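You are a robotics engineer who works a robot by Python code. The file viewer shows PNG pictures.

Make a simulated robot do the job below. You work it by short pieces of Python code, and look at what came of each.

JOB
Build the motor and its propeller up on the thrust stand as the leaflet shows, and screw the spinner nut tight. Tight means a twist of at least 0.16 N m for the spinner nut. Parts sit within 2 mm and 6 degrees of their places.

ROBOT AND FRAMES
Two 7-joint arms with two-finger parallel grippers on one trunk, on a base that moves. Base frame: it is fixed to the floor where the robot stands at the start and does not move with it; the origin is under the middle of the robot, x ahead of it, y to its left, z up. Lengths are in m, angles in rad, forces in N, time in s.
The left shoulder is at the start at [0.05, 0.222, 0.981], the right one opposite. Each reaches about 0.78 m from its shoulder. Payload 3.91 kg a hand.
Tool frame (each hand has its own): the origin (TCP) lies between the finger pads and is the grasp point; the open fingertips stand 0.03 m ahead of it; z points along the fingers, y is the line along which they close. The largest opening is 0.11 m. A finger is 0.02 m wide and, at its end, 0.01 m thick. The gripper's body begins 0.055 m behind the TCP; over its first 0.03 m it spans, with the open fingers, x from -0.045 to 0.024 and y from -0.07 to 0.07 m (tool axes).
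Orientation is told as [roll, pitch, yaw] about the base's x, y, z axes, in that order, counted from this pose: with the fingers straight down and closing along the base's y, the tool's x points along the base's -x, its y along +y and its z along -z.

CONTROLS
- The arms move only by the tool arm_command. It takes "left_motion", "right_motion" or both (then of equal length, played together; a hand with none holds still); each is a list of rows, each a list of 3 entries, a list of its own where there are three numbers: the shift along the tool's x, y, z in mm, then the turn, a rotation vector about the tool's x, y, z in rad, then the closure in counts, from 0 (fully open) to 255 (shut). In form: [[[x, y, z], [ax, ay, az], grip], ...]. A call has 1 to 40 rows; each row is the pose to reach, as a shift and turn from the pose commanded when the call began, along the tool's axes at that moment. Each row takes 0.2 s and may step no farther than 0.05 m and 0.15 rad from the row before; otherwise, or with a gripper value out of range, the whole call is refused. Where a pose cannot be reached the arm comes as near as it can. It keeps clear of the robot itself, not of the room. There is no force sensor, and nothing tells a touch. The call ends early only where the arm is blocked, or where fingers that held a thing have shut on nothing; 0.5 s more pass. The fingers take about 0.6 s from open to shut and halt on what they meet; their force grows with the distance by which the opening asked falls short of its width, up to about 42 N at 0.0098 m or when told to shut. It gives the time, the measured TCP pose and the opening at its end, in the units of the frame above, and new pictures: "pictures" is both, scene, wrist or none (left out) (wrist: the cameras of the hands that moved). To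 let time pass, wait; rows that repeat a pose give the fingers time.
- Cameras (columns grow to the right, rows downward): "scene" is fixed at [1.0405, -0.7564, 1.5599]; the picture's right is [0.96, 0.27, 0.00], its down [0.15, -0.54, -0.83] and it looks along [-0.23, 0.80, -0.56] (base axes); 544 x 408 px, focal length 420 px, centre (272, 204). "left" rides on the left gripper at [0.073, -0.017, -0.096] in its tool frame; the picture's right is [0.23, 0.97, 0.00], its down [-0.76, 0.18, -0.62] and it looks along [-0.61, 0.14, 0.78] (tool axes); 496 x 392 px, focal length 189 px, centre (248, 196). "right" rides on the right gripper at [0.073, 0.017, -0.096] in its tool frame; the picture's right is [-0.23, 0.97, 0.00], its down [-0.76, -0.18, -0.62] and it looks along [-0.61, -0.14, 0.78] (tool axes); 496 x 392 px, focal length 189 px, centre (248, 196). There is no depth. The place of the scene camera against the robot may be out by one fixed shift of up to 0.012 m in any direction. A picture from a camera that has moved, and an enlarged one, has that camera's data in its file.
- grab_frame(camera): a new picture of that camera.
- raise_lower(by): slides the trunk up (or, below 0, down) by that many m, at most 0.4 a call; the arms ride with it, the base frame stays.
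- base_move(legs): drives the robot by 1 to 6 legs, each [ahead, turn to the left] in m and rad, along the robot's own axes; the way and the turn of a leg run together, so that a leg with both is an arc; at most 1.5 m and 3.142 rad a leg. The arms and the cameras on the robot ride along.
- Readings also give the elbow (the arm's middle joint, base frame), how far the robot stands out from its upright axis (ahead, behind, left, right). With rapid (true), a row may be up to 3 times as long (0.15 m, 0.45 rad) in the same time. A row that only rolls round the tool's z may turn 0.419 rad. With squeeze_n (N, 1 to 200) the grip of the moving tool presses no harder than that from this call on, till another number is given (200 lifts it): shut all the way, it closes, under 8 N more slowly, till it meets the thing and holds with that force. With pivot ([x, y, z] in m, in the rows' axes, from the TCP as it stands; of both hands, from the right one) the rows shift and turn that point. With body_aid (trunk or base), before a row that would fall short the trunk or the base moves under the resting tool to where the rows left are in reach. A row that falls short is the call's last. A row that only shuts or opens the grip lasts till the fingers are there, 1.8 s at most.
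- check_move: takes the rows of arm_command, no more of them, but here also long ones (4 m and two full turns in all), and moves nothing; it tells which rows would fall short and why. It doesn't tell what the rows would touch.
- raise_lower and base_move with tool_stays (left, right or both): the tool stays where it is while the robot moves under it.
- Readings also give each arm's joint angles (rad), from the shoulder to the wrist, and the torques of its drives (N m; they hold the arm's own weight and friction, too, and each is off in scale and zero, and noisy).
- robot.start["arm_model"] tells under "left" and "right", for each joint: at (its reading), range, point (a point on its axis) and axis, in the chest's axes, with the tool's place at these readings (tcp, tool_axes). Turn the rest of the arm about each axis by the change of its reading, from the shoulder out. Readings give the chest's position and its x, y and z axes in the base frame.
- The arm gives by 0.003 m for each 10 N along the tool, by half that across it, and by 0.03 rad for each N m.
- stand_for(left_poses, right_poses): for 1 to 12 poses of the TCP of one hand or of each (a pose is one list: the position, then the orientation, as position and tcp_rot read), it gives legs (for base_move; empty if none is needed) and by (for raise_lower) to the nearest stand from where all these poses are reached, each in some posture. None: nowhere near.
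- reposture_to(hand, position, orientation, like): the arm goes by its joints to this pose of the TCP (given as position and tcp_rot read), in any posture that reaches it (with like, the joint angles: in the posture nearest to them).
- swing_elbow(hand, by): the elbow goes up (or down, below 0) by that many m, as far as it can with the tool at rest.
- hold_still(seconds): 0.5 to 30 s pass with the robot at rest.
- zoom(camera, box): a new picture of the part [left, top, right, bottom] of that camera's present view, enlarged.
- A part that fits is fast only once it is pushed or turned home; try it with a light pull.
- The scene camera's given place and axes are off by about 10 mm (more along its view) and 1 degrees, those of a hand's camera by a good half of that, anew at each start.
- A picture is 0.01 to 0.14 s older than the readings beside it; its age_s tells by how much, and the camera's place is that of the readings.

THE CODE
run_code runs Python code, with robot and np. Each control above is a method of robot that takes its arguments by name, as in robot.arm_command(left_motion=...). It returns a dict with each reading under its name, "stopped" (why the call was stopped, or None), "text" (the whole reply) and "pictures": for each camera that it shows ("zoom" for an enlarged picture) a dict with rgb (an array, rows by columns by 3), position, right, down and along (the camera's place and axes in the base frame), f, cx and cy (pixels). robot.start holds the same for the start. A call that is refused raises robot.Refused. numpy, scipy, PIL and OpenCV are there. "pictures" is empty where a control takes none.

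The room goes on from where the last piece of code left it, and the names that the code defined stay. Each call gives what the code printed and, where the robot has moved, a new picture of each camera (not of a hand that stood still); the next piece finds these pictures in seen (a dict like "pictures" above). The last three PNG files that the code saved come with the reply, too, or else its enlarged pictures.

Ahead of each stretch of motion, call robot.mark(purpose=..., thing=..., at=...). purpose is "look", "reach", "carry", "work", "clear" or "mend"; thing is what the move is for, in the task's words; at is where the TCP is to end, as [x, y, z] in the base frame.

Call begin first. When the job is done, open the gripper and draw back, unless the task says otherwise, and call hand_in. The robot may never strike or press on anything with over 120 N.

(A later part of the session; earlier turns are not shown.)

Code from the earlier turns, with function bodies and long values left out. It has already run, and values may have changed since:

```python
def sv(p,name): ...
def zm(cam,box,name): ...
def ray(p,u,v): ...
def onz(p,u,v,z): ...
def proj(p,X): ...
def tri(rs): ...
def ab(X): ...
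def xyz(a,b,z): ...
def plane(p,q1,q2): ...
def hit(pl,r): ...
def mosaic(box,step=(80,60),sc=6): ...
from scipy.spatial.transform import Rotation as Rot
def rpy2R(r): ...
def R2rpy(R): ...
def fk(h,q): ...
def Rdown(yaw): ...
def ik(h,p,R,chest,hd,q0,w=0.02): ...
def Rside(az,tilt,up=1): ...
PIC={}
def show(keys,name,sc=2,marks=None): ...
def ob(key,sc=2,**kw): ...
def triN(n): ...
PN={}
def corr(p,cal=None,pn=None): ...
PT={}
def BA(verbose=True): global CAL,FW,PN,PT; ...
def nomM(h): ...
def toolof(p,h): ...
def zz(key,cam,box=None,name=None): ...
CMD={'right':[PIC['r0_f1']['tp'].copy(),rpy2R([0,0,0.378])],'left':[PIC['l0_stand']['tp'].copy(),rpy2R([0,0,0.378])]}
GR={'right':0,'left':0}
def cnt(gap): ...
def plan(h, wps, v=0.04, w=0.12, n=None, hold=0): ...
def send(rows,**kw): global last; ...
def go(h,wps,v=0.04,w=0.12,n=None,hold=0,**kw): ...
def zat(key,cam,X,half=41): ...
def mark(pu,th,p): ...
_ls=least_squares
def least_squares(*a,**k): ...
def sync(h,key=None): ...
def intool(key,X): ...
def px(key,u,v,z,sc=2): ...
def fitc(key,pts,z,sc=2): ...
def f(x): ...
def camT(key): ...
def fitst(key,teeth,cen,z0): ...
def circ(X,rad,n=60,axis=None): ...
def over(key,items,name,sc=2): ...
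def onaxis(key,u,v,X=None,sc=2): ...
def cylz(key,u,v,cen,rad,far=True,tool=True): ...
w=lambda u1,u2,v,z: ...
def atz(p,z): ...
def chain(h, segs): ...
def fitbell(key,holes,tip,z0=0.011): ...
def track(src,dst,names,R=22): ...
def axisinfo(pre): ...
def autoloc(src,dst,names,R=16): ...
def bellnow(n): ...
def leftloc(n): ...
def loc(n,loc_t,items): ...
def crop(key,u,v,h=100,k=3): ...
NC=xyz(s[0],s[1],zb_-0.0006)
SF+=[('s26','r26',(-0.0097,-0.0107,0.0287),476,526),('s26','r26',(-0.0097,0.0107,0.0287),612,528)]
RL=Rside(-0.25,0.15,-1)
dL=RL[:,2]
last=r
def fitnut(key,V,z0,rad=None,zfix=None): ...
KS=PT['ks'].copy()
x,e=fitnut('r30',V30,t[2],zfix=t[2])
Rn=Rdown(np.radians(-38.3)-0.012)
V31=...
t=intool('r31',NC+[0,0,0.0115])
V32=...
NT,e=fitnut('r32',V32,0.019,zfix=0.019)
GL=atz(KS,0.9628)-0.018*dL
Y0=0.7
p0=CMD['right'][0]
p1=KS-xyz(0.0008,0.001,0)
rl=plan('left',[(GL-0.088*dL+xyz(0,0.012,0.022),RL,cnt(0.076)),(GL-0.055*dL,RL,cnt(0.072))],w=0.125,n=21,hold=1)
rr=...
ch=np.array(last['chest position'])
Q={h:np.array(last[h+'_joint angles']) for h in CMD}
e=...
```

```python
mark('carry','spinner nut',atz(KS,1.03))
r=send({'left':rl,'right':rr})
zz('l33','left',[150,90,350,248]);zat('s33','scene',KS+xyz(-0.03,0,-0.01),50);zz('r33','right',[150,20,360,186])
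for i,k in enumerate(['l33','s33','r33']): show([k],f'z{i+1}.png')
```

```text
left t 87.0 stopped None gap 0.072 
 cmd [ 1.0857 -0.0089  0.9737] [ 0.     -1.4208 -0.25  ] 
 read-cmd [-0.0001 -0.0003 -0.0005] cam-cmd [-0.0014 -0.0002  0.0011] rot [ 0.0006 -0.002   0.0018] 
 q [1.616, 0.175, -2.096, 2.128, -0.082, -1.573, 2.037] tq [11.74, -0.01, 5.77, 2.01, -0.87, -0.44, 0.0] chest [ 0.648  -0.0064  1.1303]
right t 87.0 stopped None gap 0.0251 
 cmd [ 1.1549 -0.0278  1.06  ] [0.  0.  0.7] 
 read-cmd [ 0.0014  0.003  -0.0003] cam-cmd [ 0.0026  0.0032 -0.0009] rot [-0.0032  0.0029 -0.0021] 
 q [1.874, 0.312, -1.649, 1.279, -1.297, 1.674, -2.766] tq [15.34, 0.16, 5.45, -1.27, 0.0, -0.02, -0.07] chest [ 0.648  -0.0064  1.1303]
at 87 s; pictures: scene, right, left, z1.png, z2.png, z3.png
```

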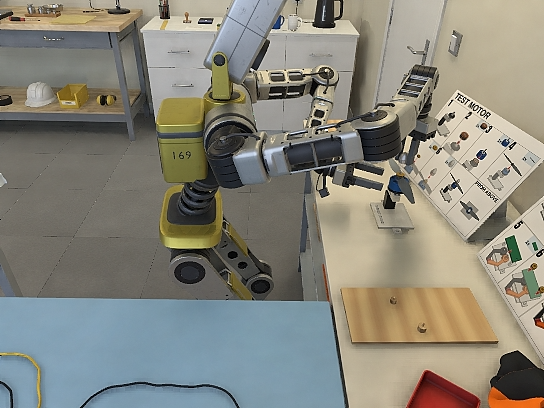

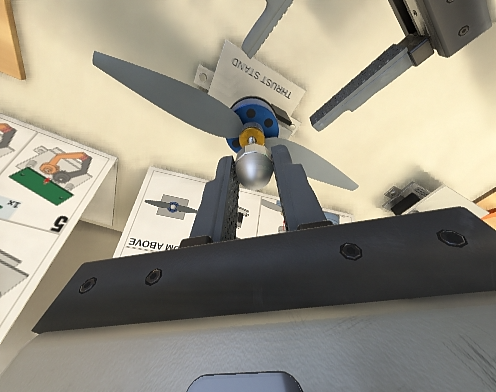

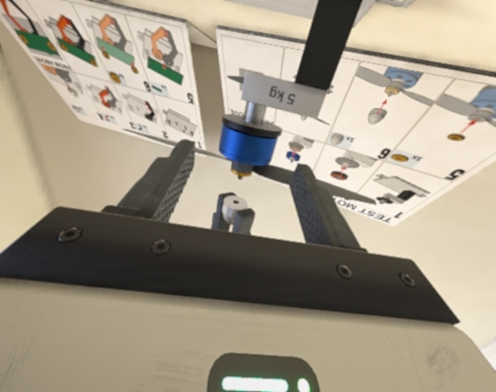

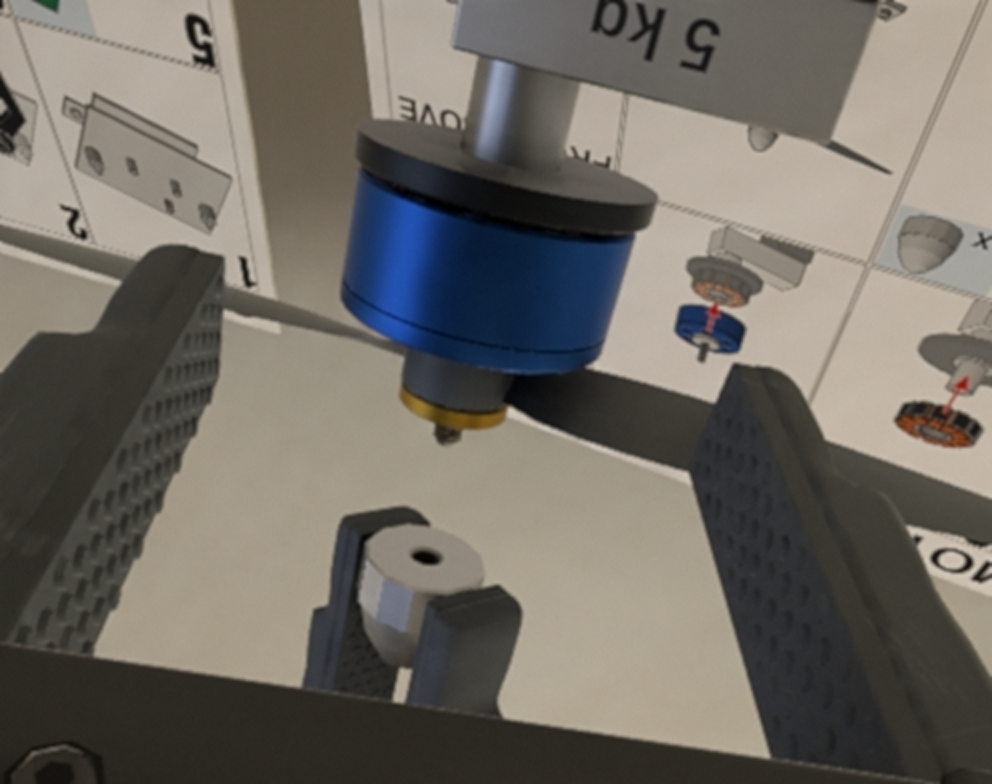

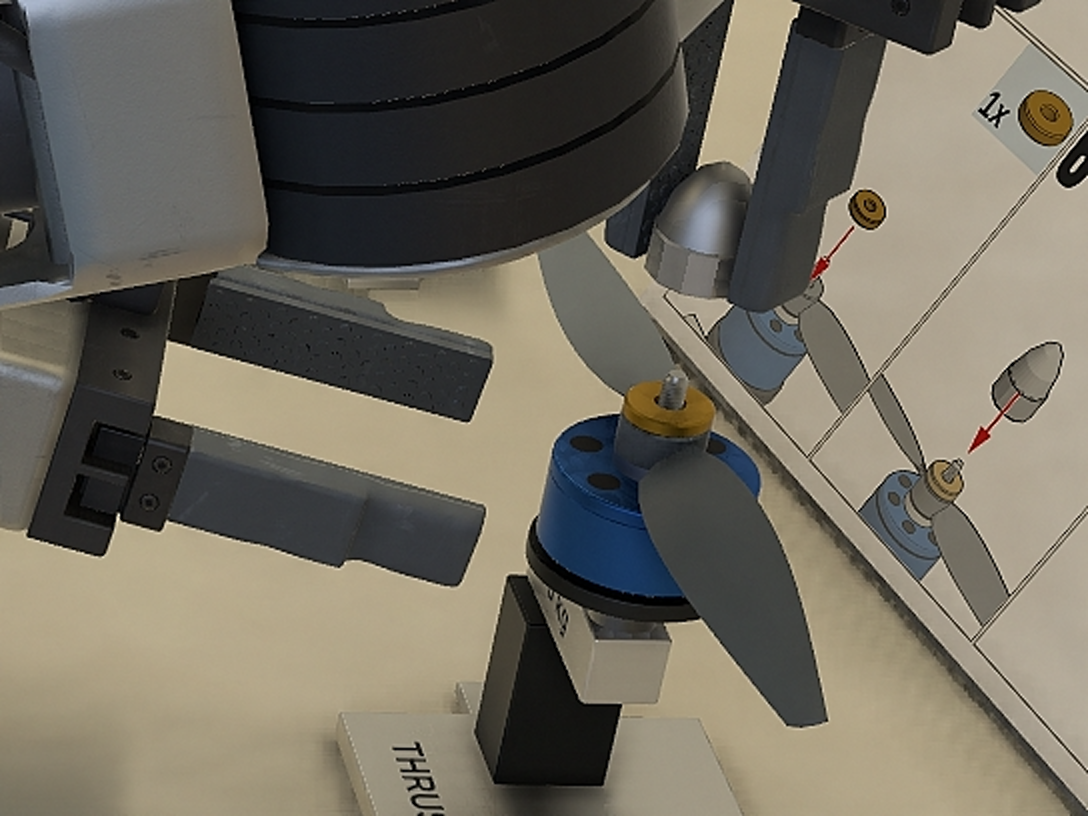

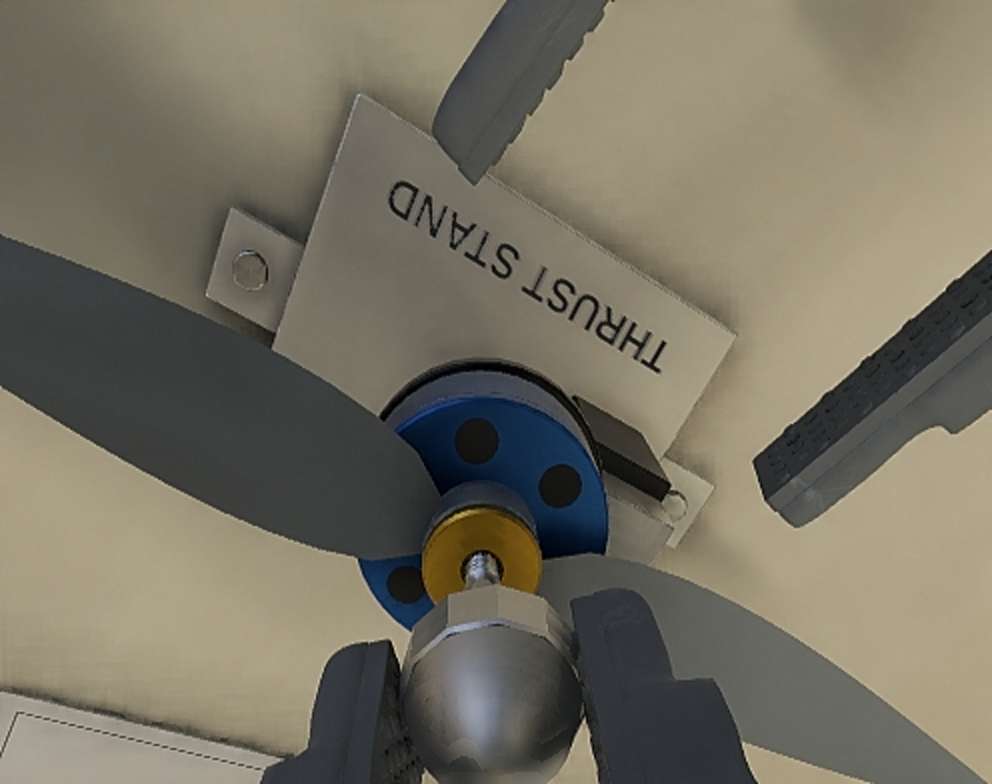

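```python
ob('r33',c_nr=(359,94),c_nl=(737,335),bolt_r=(250,270),k1=(476,441),k2=(560,486));ob('l33',ks=(446,439))
SF+=[('r33','l33',(-0.0097,0.036,0.0285),767,501),('r33','l33',(0.0097,0.036,0.0285),753,462),('r33','l33',(-0.0097,-0.036,0.0285),475,185),('s33','l33',(0.0097,0.036,0.0285),469,422),('s33','l33',(-0.0097,0.036,0.0285),493,357)]
BA(False);KS=PT['ks'].copy();c=corr(PIC['l33']);print(ab(KS),intool('l33',atz(KS,0.9628)),ab(c['tp']-CMD['left'][0]),PN[('left',last['clock'])])
it=[(atz(KS,0.9745),0.0249,(0,255,0)),(atz(KS,0.951),0.0249,(0,255,0)),(KS,0.002,(0,255,0)),(atz(KS,0.9893),0.0107,(255,0,0))]
over('l33',it,'z1.png')
# low (trailing) edge of the right-hand blade
for q in [(642,520),(667,570)]:
    o,d=ray(corr(PIC['s33']),q[0]/2,q[1]/2)
    for z in (0.977,0.979,0.981): X=o+d*(z-o[2])/d[2];print(ab(X),proj(corr(PIC['r33']),X)*2,proj(c,X)*2)
```

```text
[ 1.1553 -0.0264  1.0006] [0.0005 0.0015 0.0723] [ 0.     -0.0013  0.0003] [ 0.0017 -0.0007 -0.0008  0.0001  0.0004 -0.0002]
[ 1.1438 -0.0562  0.977 ] [365.575  409.4259] [300.2358 298.5885]
[ 1.1426 -0.0594  0.979 ] [350.3227 396.6524] [279.7177 305.9405]
[ 1.1414 -0.0627  0.981 ] [334.451  383.3601] [259.2469 313.2756]
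[ 1.1441 -0.0788  0.977 ] [244.4804 347.201 ] [185.9773 265.3267]
[ 1.1429 -0.082   0.979 ] [226.5486 332.8521] [166.2433 272.7333]
[ 1.1417 -0.0852  0.981 ] [207.8637 317.9008] [146.5524 280.1236]
at 87 s; pictures: z1.png
```

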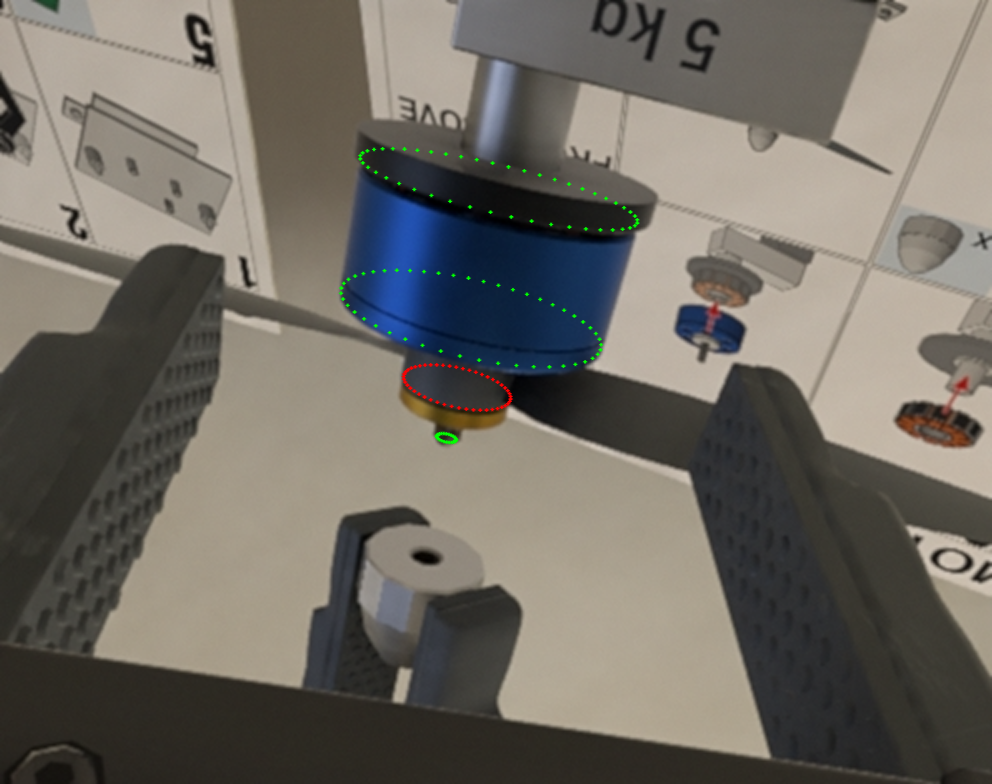

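```python
cr=corr(PIC['r33']);NB=np.array([NT[0],NT[1],NT[2]+0.0115]);nb=cr['tp']+cr['tR']@NB;print(ab(nb),proj(c,nb)*2,ab(cr['tp']-CMD['right'][0]))
tl=CMD['left'][0]+c['tR']@(intool('l33',atz(KS,0.9628))*np.array([1,0.7,1])-[0,0,0.018])
tr=CMD['right'][0]+(KS+[0,0,0.005]-nb)*np.array([0.8,0.8,1])
rl=plan('left',[(tl,None,cnt(0.06))],n=6,hold=1);rr=plan('right',[(tr,None,None)],n=6,hold=1)
mark('reach','bell (rotor) of the motor, to hold it against turning',GL)
r=send({'left':rl,'right':rr})
zz('l34','left',[170,110,330,237]);zat('s34','scene',KS+xyz(-0.005,0,-0.005),40);zz('r34','right',[150,20,370,194])
for i,k in enumerate(['l34','s34','r34']): show([k],f'z{i+1}.png')
```

```text
[ 1.1558 -0.0255  1.0285] [425.9445 554.1329] [ 0.0015  0.003  -0.001 ]
left t 88.5 stopped None gap 0.0598 
 cmd [ 1.1379 -0.0211  0.9652] [ 0.     -1.4208 -0.25  ] 
 read-cmd [ 0.0002 -0.0014  0.0001] cam-cmd [ 0.0002 -0.0013  0.0002] rot [ 0.0029 -0.0028  0.0044] 
 q [1.607, 0.143, -2.089, 1.916, -0.077, -1.396, 2.049] tq [12.81, -0.87, 5.97, 1.56, -0.73, -0.48, 0.05] chest [ 0.6482 -0.0065  1.1306]
right t 88.5 stopped None gap 0.0251 
 cmd [ 1.1545 -0.0285  1.037 ] [0.  0.  0.7] 
 read-cmd [ 0.      0.0021 -0.0021] cam-cmd [ 0.0018  0.0023 -0.0026] rot [-0.0033  0.0036 -0.0029] 
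 q [1.854, 0.332, -1.691, 1.323, -1.304, 1.616, -2.752] tq [16.18, 0.21, 5.69, -2.17, 0.08, 0.11, -0.11] chest [ 0.6482 -0.0065  1.1306]
at 88 s; pictures: scene, right, left, z1.png, z2.png, z3.png
```

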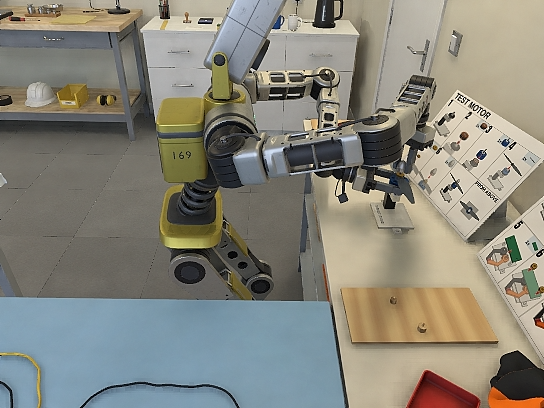

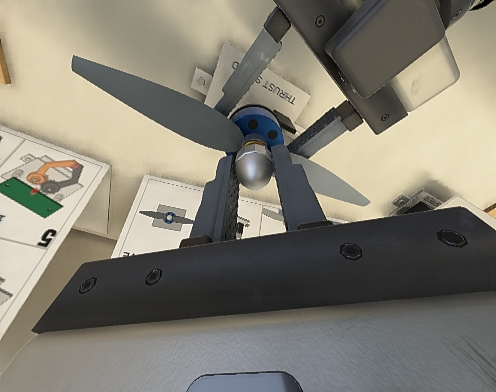

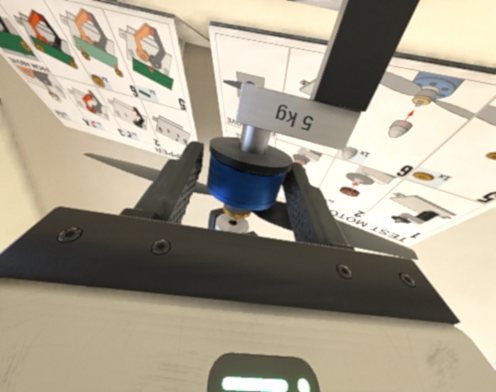

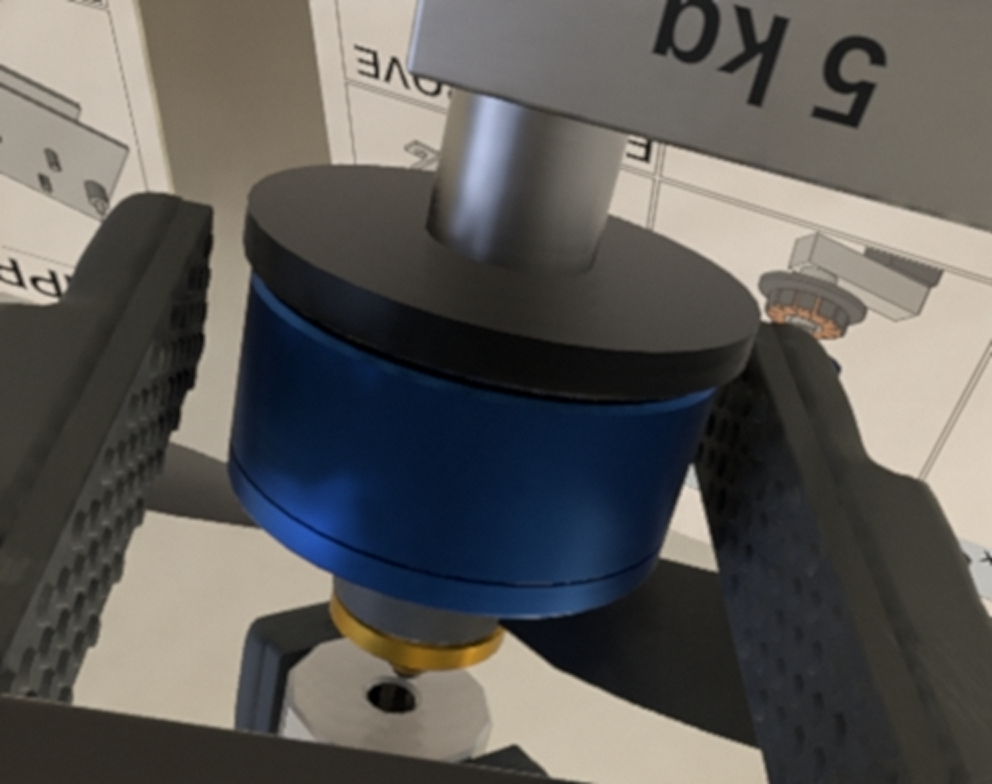

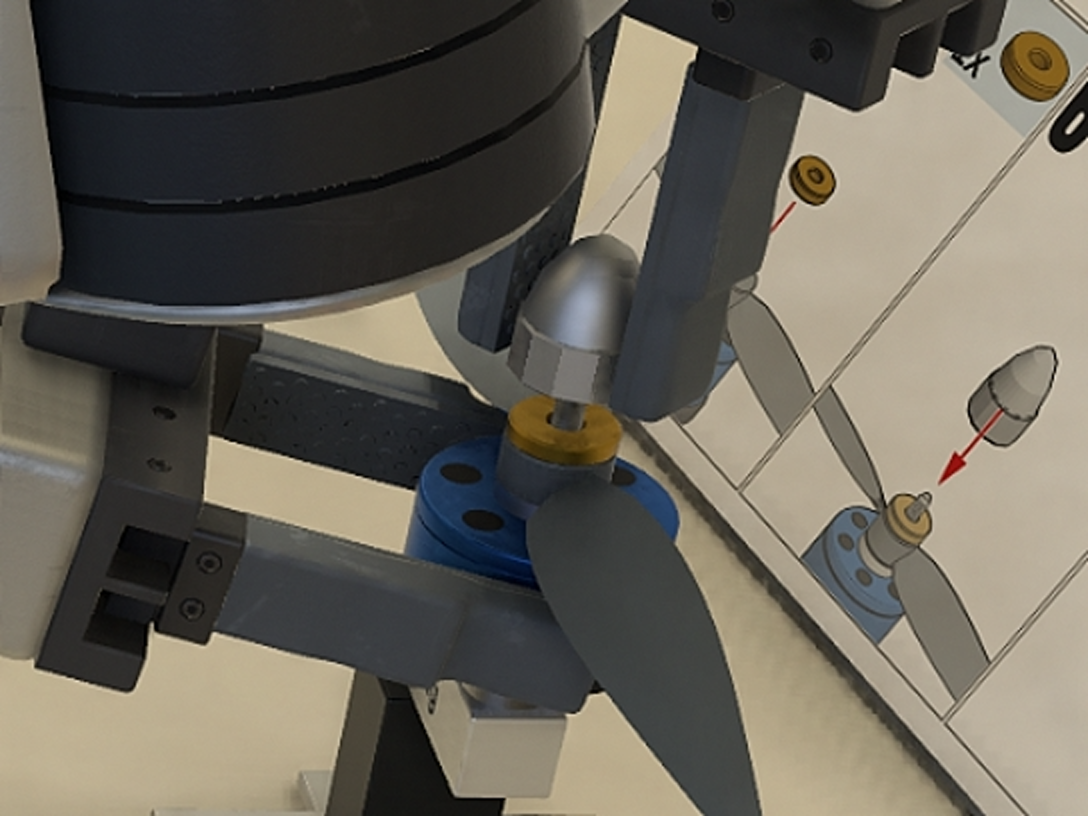

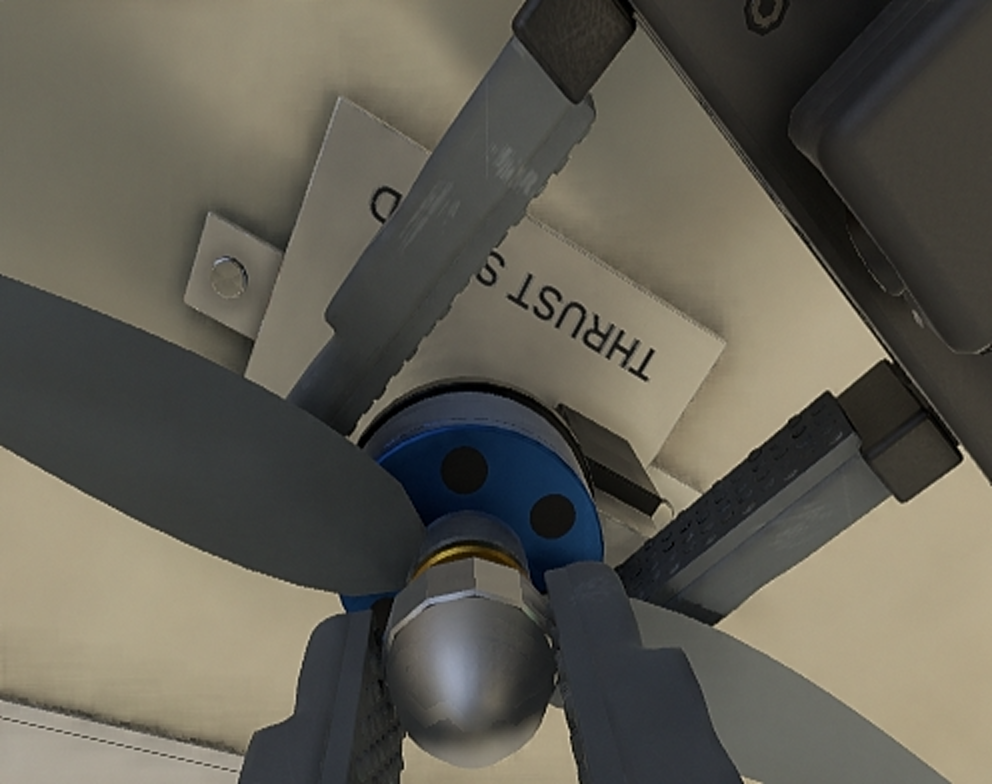

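```python
ob('r34',c_nr=(339,97),c_nl=(726,342),bolt_r=(230,277),k1=(464,470),k2=(552,516));BA(False);KS=PT['ks'].copy()
def fitcirc3(key,pts,rad,X0):
    c=corr(PIC[key]);t=np.linspace(0,2*np.pi,1440,endpoint=False);C=rad*np.stack([np.cos(t),np.sin(t),0*t],1);P=(np.array(pts)+.5)/2
    def f(x):
        U=proj(c,x+C);D=np.roll(U,-1,0)-np.roll(U,1,0);N=np.stack([D[:,1],-D[:,0]],1);N/=np.linalg.norm(N,axis=1)[:,None]
        j=np.linalg.norm(P[:,None]-U[None],axis=2).argmin(1);return np.r_[((P-U[j])*N[j]).sum(1),(x-X0)/0.002]
    s=_ls(f,X0,x_scale=.001,diff_step=1e-6);return s.x,np.abs(s.fun[:-3]).max()
X,e=fitcirc3('l34',[(247,202),(330,165),(700,257),(758,315),(640,353),(400,309)],0.0267,atz(PT['post'],0.9445));print('disc',ab(X),e,intool('l34',X),intool('l34',X+[0,0,0.0183]))
X,e=fitcirc3('l34',[(229,466),(300,553),(450,611),(560,615),(645,570)],0.0249,atz(KS,0.9745));print('bell',ab(X),e,intool('l34',X),intool('l34',X-[0,0,0.0117]))
cr=corr(PIC['r34']);nb=cr['tp']+cr['tR']@NB;print('nut',ab(nb),'shaft',ab(KS),'post',ab(PT['post']),proj(corr(PIC['l34']),nb)*2,proj(corr(PIC['l34']),KS)*2)
over('s34',[(nb,0.0133,(255,0,0)),(nb+[0,0,0.0115],0.0133,(255,0,0)),(atz(KS,0.9745),0.0249,(0,255,0))],'z1.png')
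```

```text
disc [ 1.1552 -0.0257  0.9471] 1.4232713713724365 [0.0156 0.0009 0.0199] [-0.0025  0.0009  0.0172]
bell [ 1.156  -0.0263  0.9766] 1.660803445614568 [-0.0137  0.0006  0.0164] [-0.0021  0.0006  0.0181]
nut [ 1.1548 -0.0275  1.0045] shaft [ 1.1554 -0.0263  1.0005] post [ 1.1555 -0.026   0.9708] [393.3556 682.2967] [409.1648 657.5283]
at 88 s; pictures: z1.png
```

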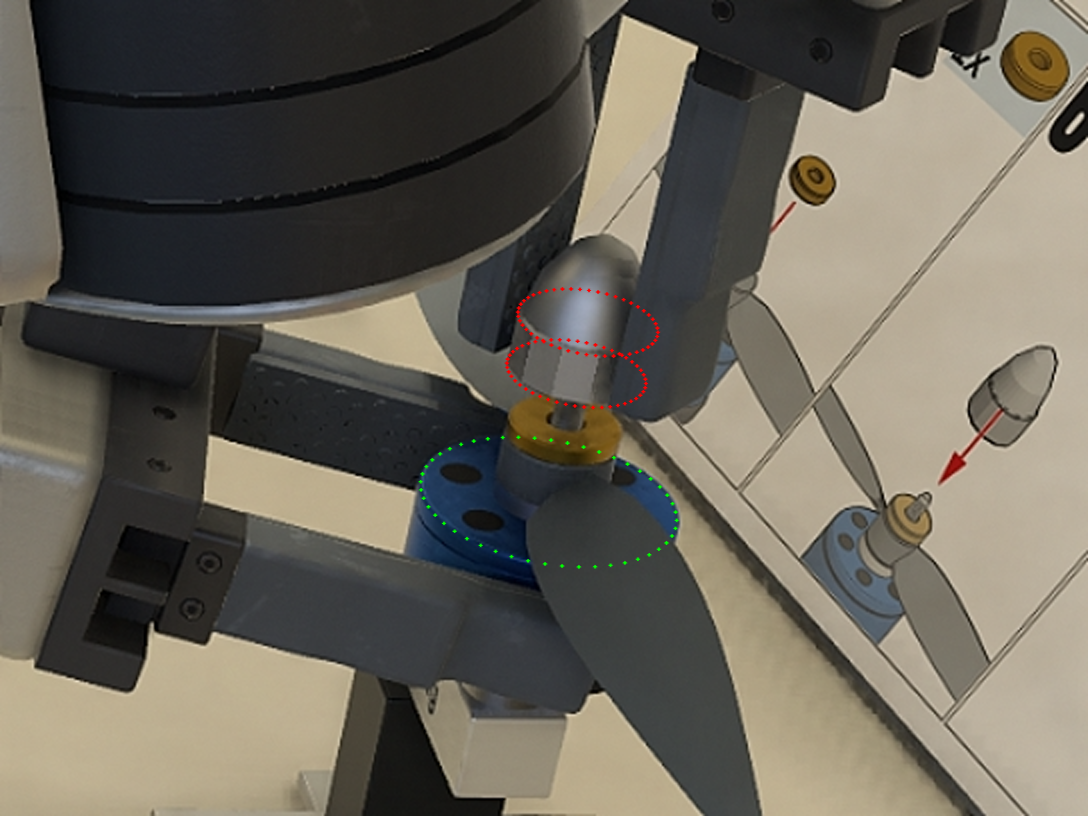

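```python
rl=chain('left',[([(CMD['left'][0]+RL@np.array([-0.002,0.0008,0]),None,cnt(0.056))],dict(n=2,hold=1)),255])
rr=plan('right',[(CMD['right'][0]+xyz(0.0005,0.001,-0.0015),None,None)],n=2,hold=2)
r=send({'left':rl,'right':rr})
def look(n):
    zz(f'l{n}','left',[170,110,330,237]);zat(f's{n}','scene',KS+xyz(-0.005,0,-0.005),40);zz(f'r{n}','right',[170,60,340,194])
    for i,k in enumerate([f'l{n}',f's{n}',f'r{n}']): show([k],f'z{i+1}.png')
look(35)
```

```text
left t 89.9 stopped None gap 0.0497 
 cmd [ 1.1384 -0.0204  0.9672] [ 0.     -1.4208 -0.25  ] 
 read-cmd [-0.0001 -0.      0.0001] cam-cmd [-0.0005 -0.001  -0.0004] rot [ 0.0002 -0.0006  0.0024] 
 q [1.613, 0.152, -2.086, 1.925, -0.072, -1.395, 2.046] tq [12.61, -0.43, 6.23, 1.22, -0.85, -0.57, -0.02] chest [ 0.6482 -0.0065  1.1306]
right t 89.9 stopped None gap 0.0251 
 cmd [ 1.155  -0.0275  1.0355] [0.  0.  0.7] 
 read-cmd [-0.0002  0.0017  0.0009] cam-cmd [ 0.0001  0.0022 -0.0005] rot [-0.0037  0.0038 -0.0022] 
 q [1.854, 0.328, -1.691, 1.321, -1.304, 1.616, -2.752] tq [16.02, -0.09, 5.71, -1.81, 0.02, 0.05, -0.09] chest [ 0.6482 -0.0065  1.1306]
at 90 s; pictures: scene, left, z1.png, z2.png, z3.png
```

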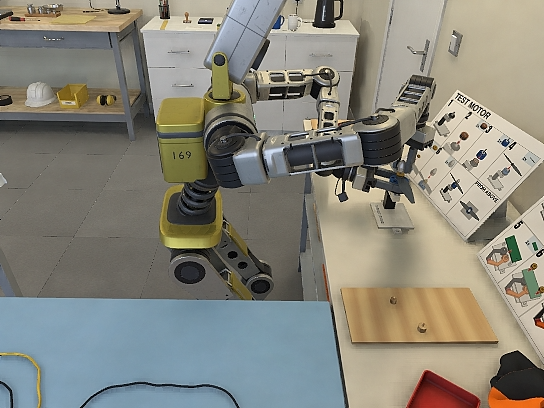

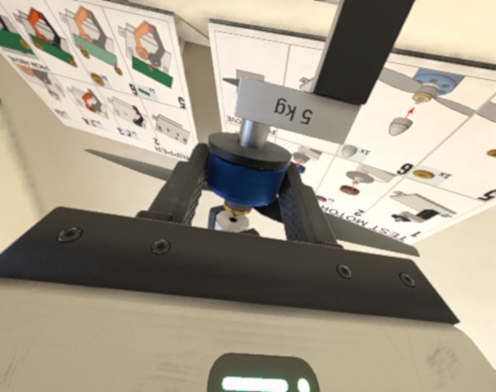

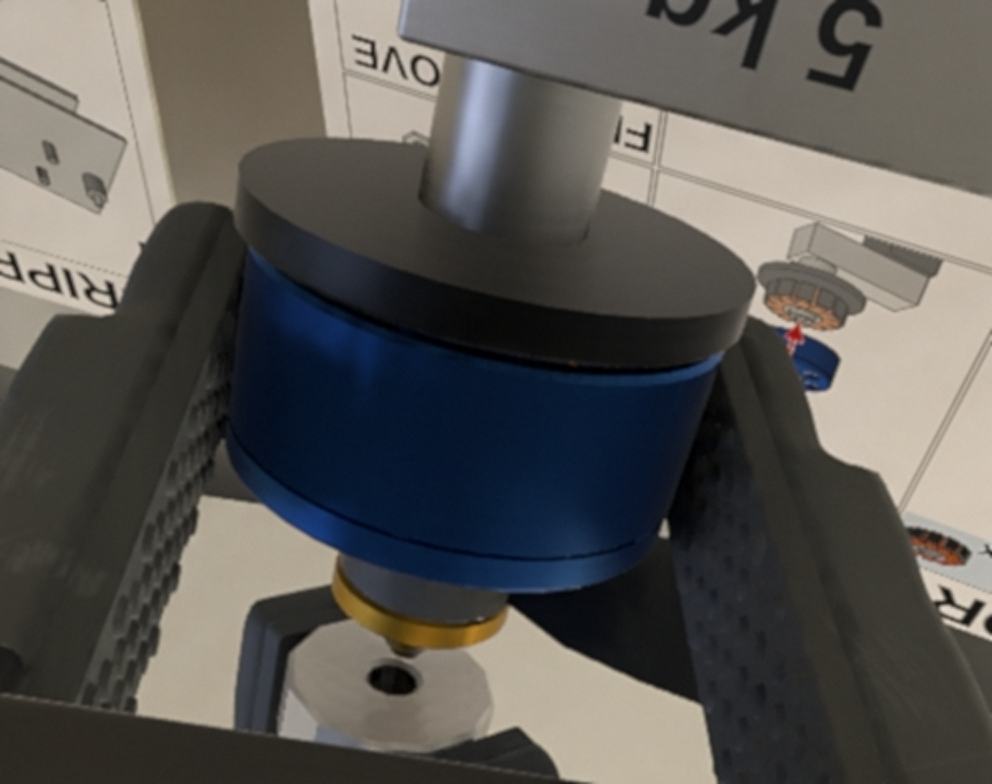

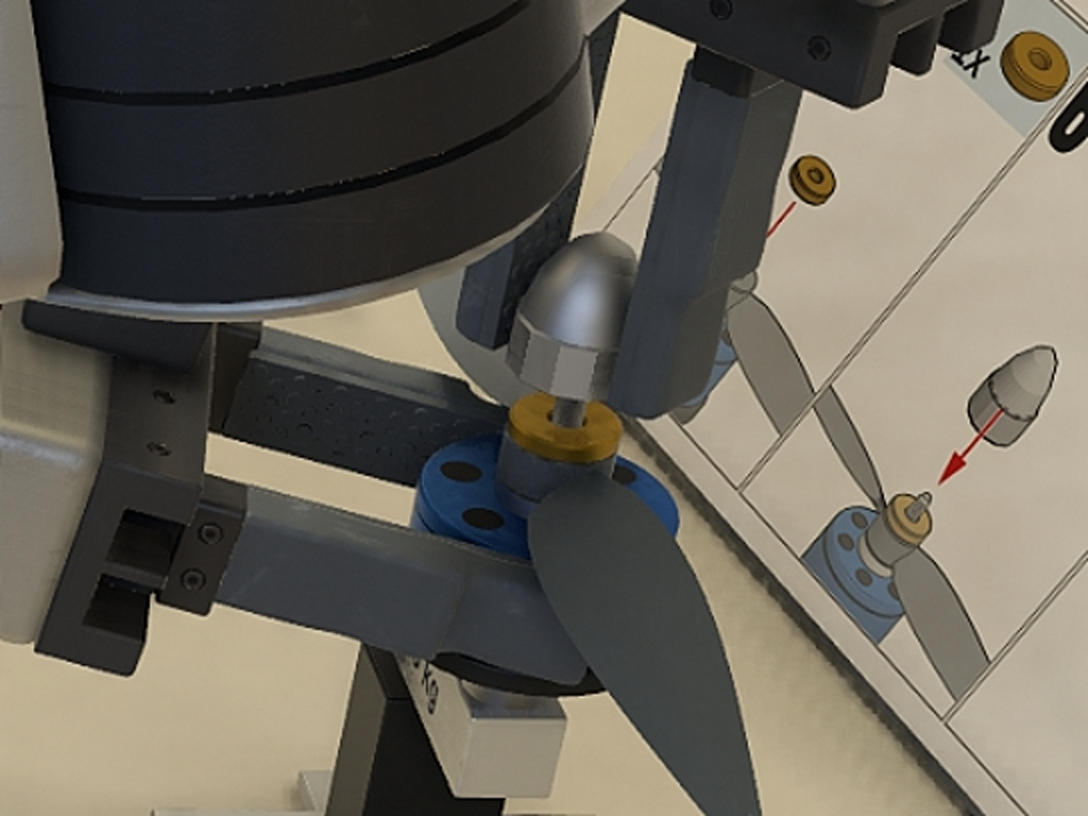

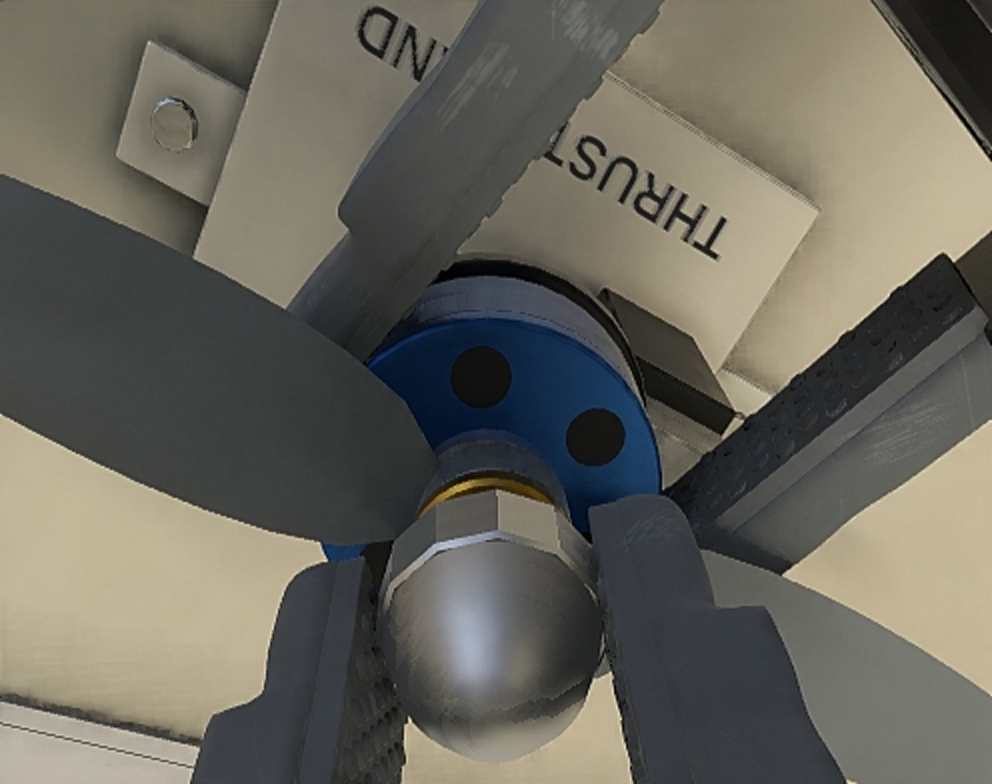

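```python
ob('r35',c_nl=(820,211),bolt_r=(174,126),m1=(481,377),m2=(596,437),n1=(442,501),n0=(497,489),n2=(402,538));ob('s35',m1=(483,518),m2=(460,472))
BA(False);sh=(PT['m1']+PT['m2']-PT['k1']-PT['k2'])/2;KS=PT['ks'].copy();KS2=KS+sh*[1,1,0];print('bell shift',ab(sh))
cr=corr(PIC['r35']);nb=cr['tp']+cr['tR']@NB;print('nut',ab(nb),'shaft',ab(KS2),'post',ab(PT['post']),proj(corr(PIC['l35']),nb)*2,proj(corr(PIC['l35']),KS2)*2,ab(cr['tp']-CMD['right'][0]),ab(Rot.from_matrix(cr['tR']@CMD['right'][1].T).as_rotvec()))
over('s35',[(nb,0.0133,(255,0,0)),(nb+[0,0,0.0115],0.0133,(255,0,0)),(atz(KS2,0.9745),0.0249,(0,255,0))],'z1.png')
zz('l35_z','left',[195,180,277,245]);show(['l35_z'],'z2.png')
```

```text
bell shift [ 0.0002  0.0008 -0.    ]
nut [ 1.1546 -0.0265  1.0047] shaft [ 1.1556 -0.0255  1.0005] post [ 1.1554 -0.0259  0.9708] [395.1756 674.8144] [410.3762 646.9118] [ 0.0002  0.0018 -0.0004] [-0.0041  0.0037 -0.0024]
at 90 s; pictures: z1.png, z2.png
```

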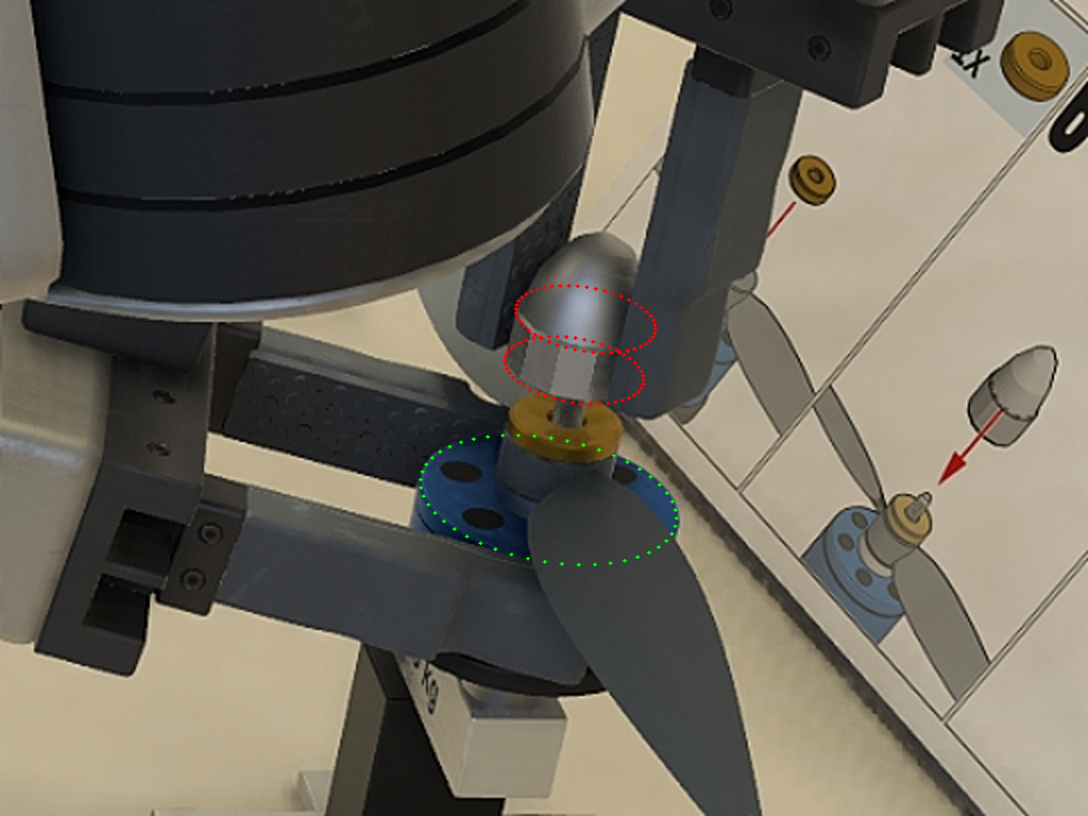

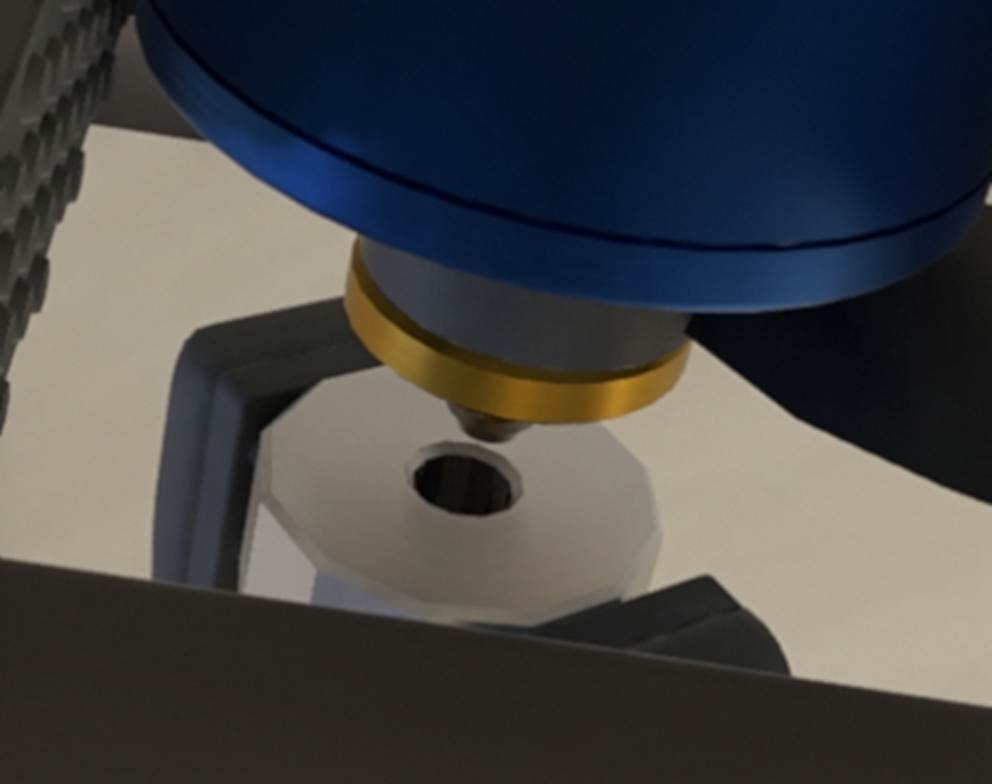

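```python
Rc0=Rot.from_rotvec(xyz(0.0035,-0.003,0)).as_matrix()
p1=CMD['right'][0]+xyz(0.0008,0.0009,0)
mark('carry','spinner nut',atz(KS,1.029))
r=go('right',[(atz(p1,1.0335),Rc0@Rdown(Y0),None),(atz(p1,1.027),None,None)],n=4,hold=1)
def look(n):
    zz(f'l{n}','left',[195,172,277,237]);zat(f's{n}','scene',KS+xyz(-0.005,0,-0.005),40);zz(f'r{n}','right',[170,60,340,194])
    for i,k in enumerate([f'l{n}',f's{n}',f'r{n}']): show([k],f'z{i+1}.png')
look(36)
```

```text
right t 91.0 stopped None gap 0.0251 
 cmd [ 1.1558 -0.0266  1.027 ] [ 0.0007 -0.0045  0.7   ] 
 read-cmd [-0.0001  0.0018 -0.0002] cam-cmd [0.0007 0.0011 0.0011] rot [-0.0098  0.0059 -0.0026] 
 q [1.84, 0.325, -1.696, 1.319, -1.316, 1.604, -2.752] tq [13.59, -1.25, 4.97, -1.66, 0.09, -0.39, -0.09] chest [ 0.6479 -0.0066  1.1307]
at 91 s; pictures: scene, right, z1.png, z2.png, z3.png
```

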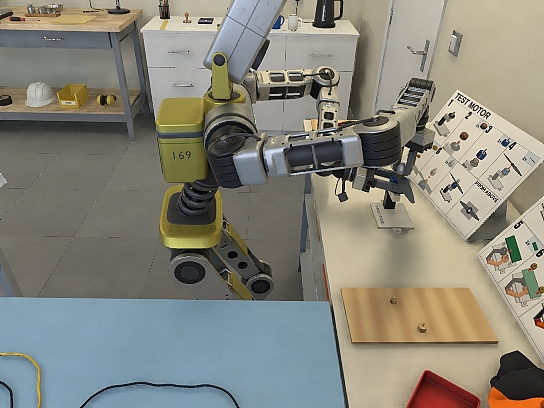

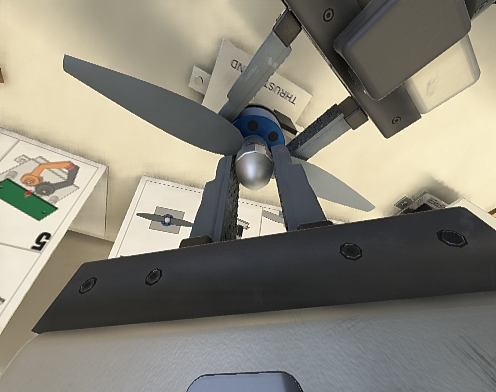

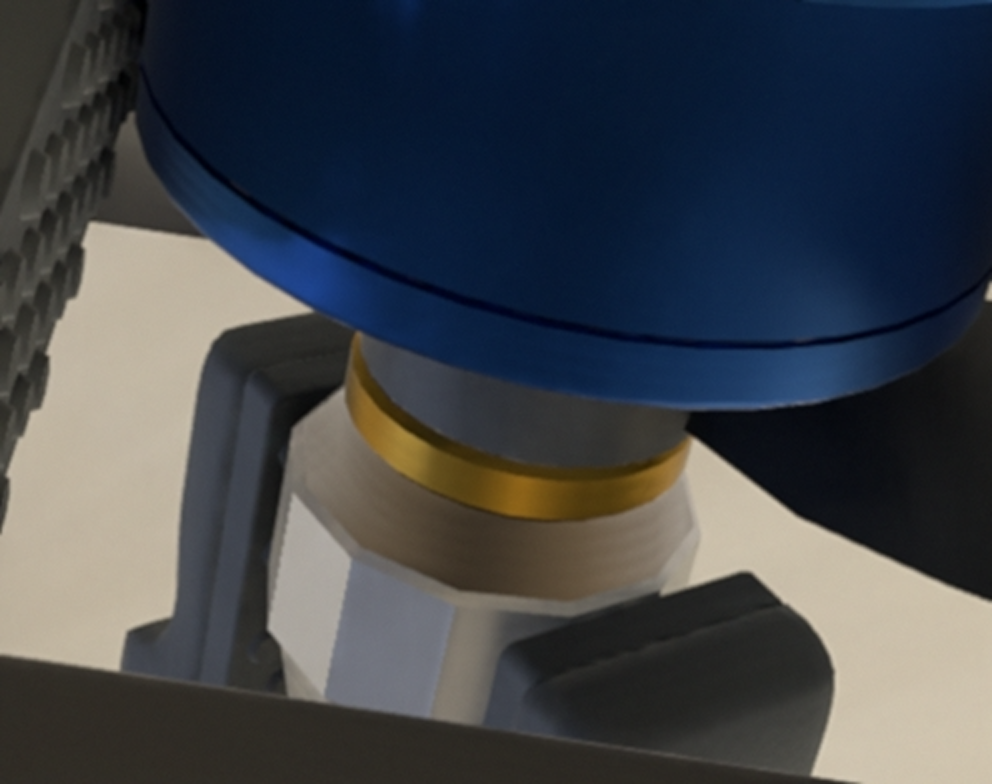

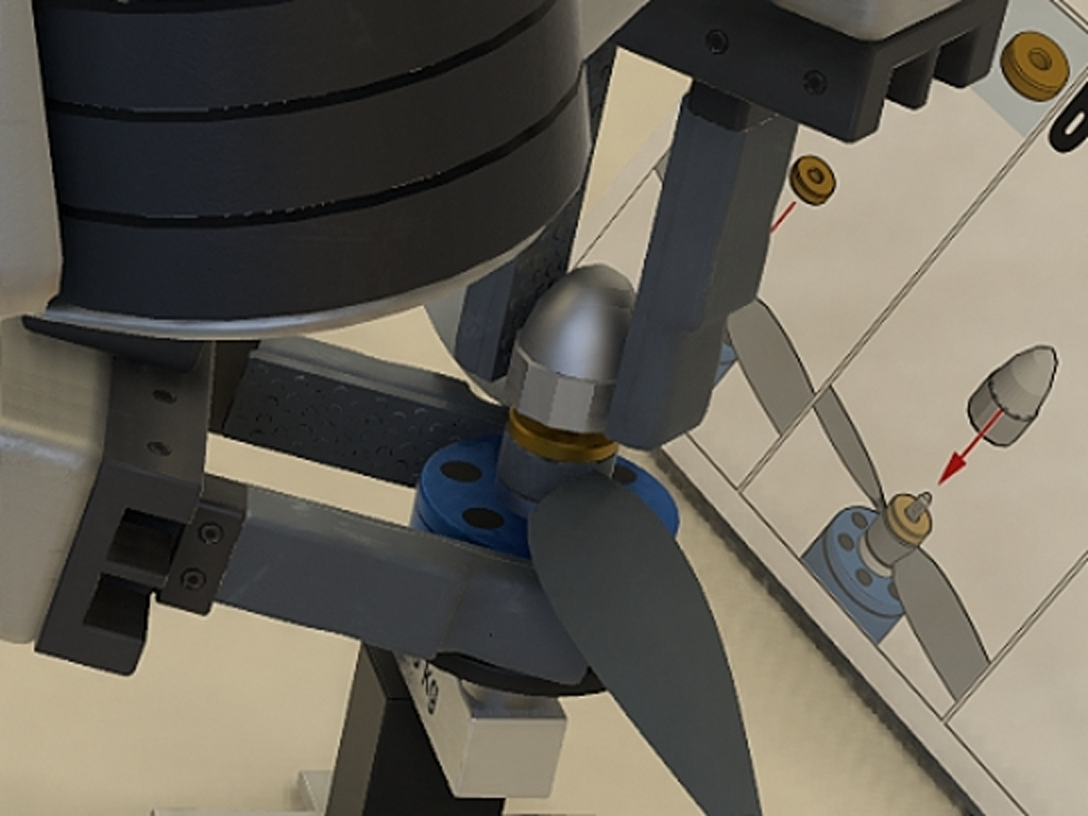

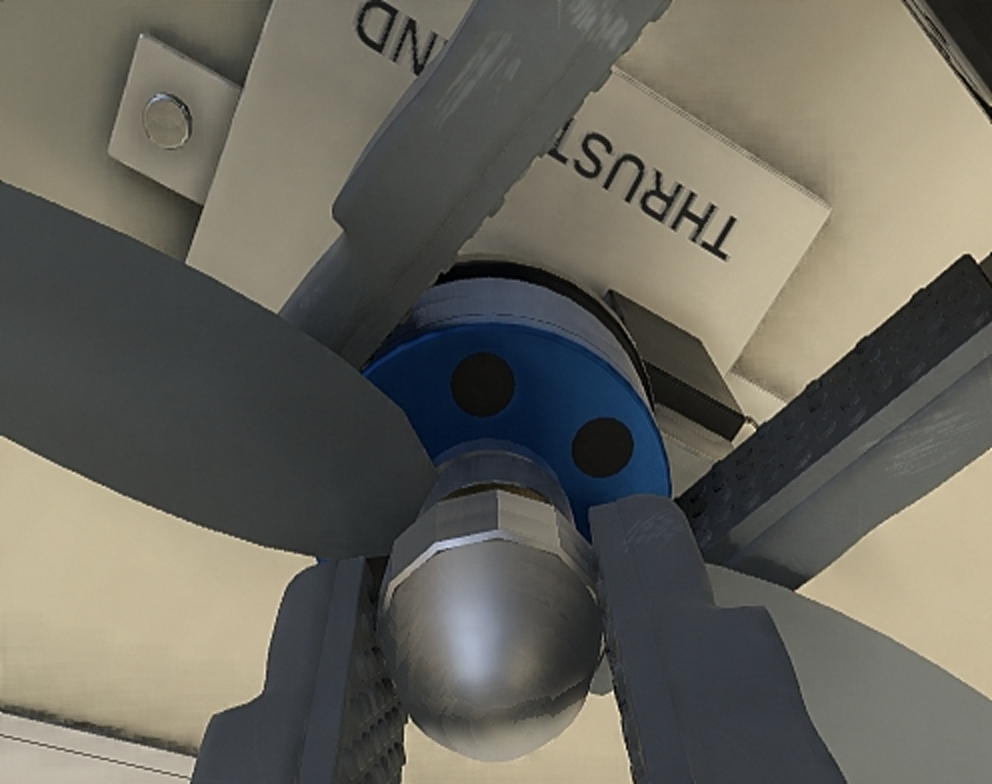

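```python
def screw(ang,dz,piv=(0,0,0),step=0.3,hold=0,grip=None,shift=(0,0,0)):
    N=int(np.ceil(abs(ang)/step))+1
    k=np.arange(N)+0.5;vel=np.minimum(1,np.minimum(k,N-k)/1.0);t=np.cumsum(vel)/vel.sum();piv=np.array(piv,float);rows=[]
    for s in t:
        R=Rot.from_rotvec([0,0,ang*s]).as_matrix();sh=piv-R@piv+np.array([0,0,dz*s])+CMD['right'][1].T@np.array(shift)*s
        rows.append([[float(a) for a in sh*1000],[0.,0.,float(ang*s)],GR['right'] if grip is None else grip])
    return rows+[rows[-1]]*hold
mark('work','spinner nut',atz(KS,1.024))
try: r=send({'right':screw(np.pi,0.001,piv=(0.0007,0,0),shift=xyz(0,-0.0004,0))})
except robot.Refused as e: print('refused',e)
else: look(37)
```

```text
right t 93.8 stopped None gap 0.0251 
 cmd [ 1.1547 -0.0279  1.026 ] [-0.0007  0.0045 -2.4416] 
 read-cmd [0.0007 0.0018 0.0013] cam-cmd [-0.0007  0.0012  0.0008] rot [-0.0035  0.0027  0.0037] 
 q [2.011, 0.295, -1.967, 1.342, -1.1, 1.435, 0.33] tq [13.09, -0.63, 3.58, -2.79, -0.04, -0.15, -0.04] chest [ 0.6479 -0.0065  1.1308]
at 94 s; pictures: scene, right, z1.png, z2.png, z3.png
```

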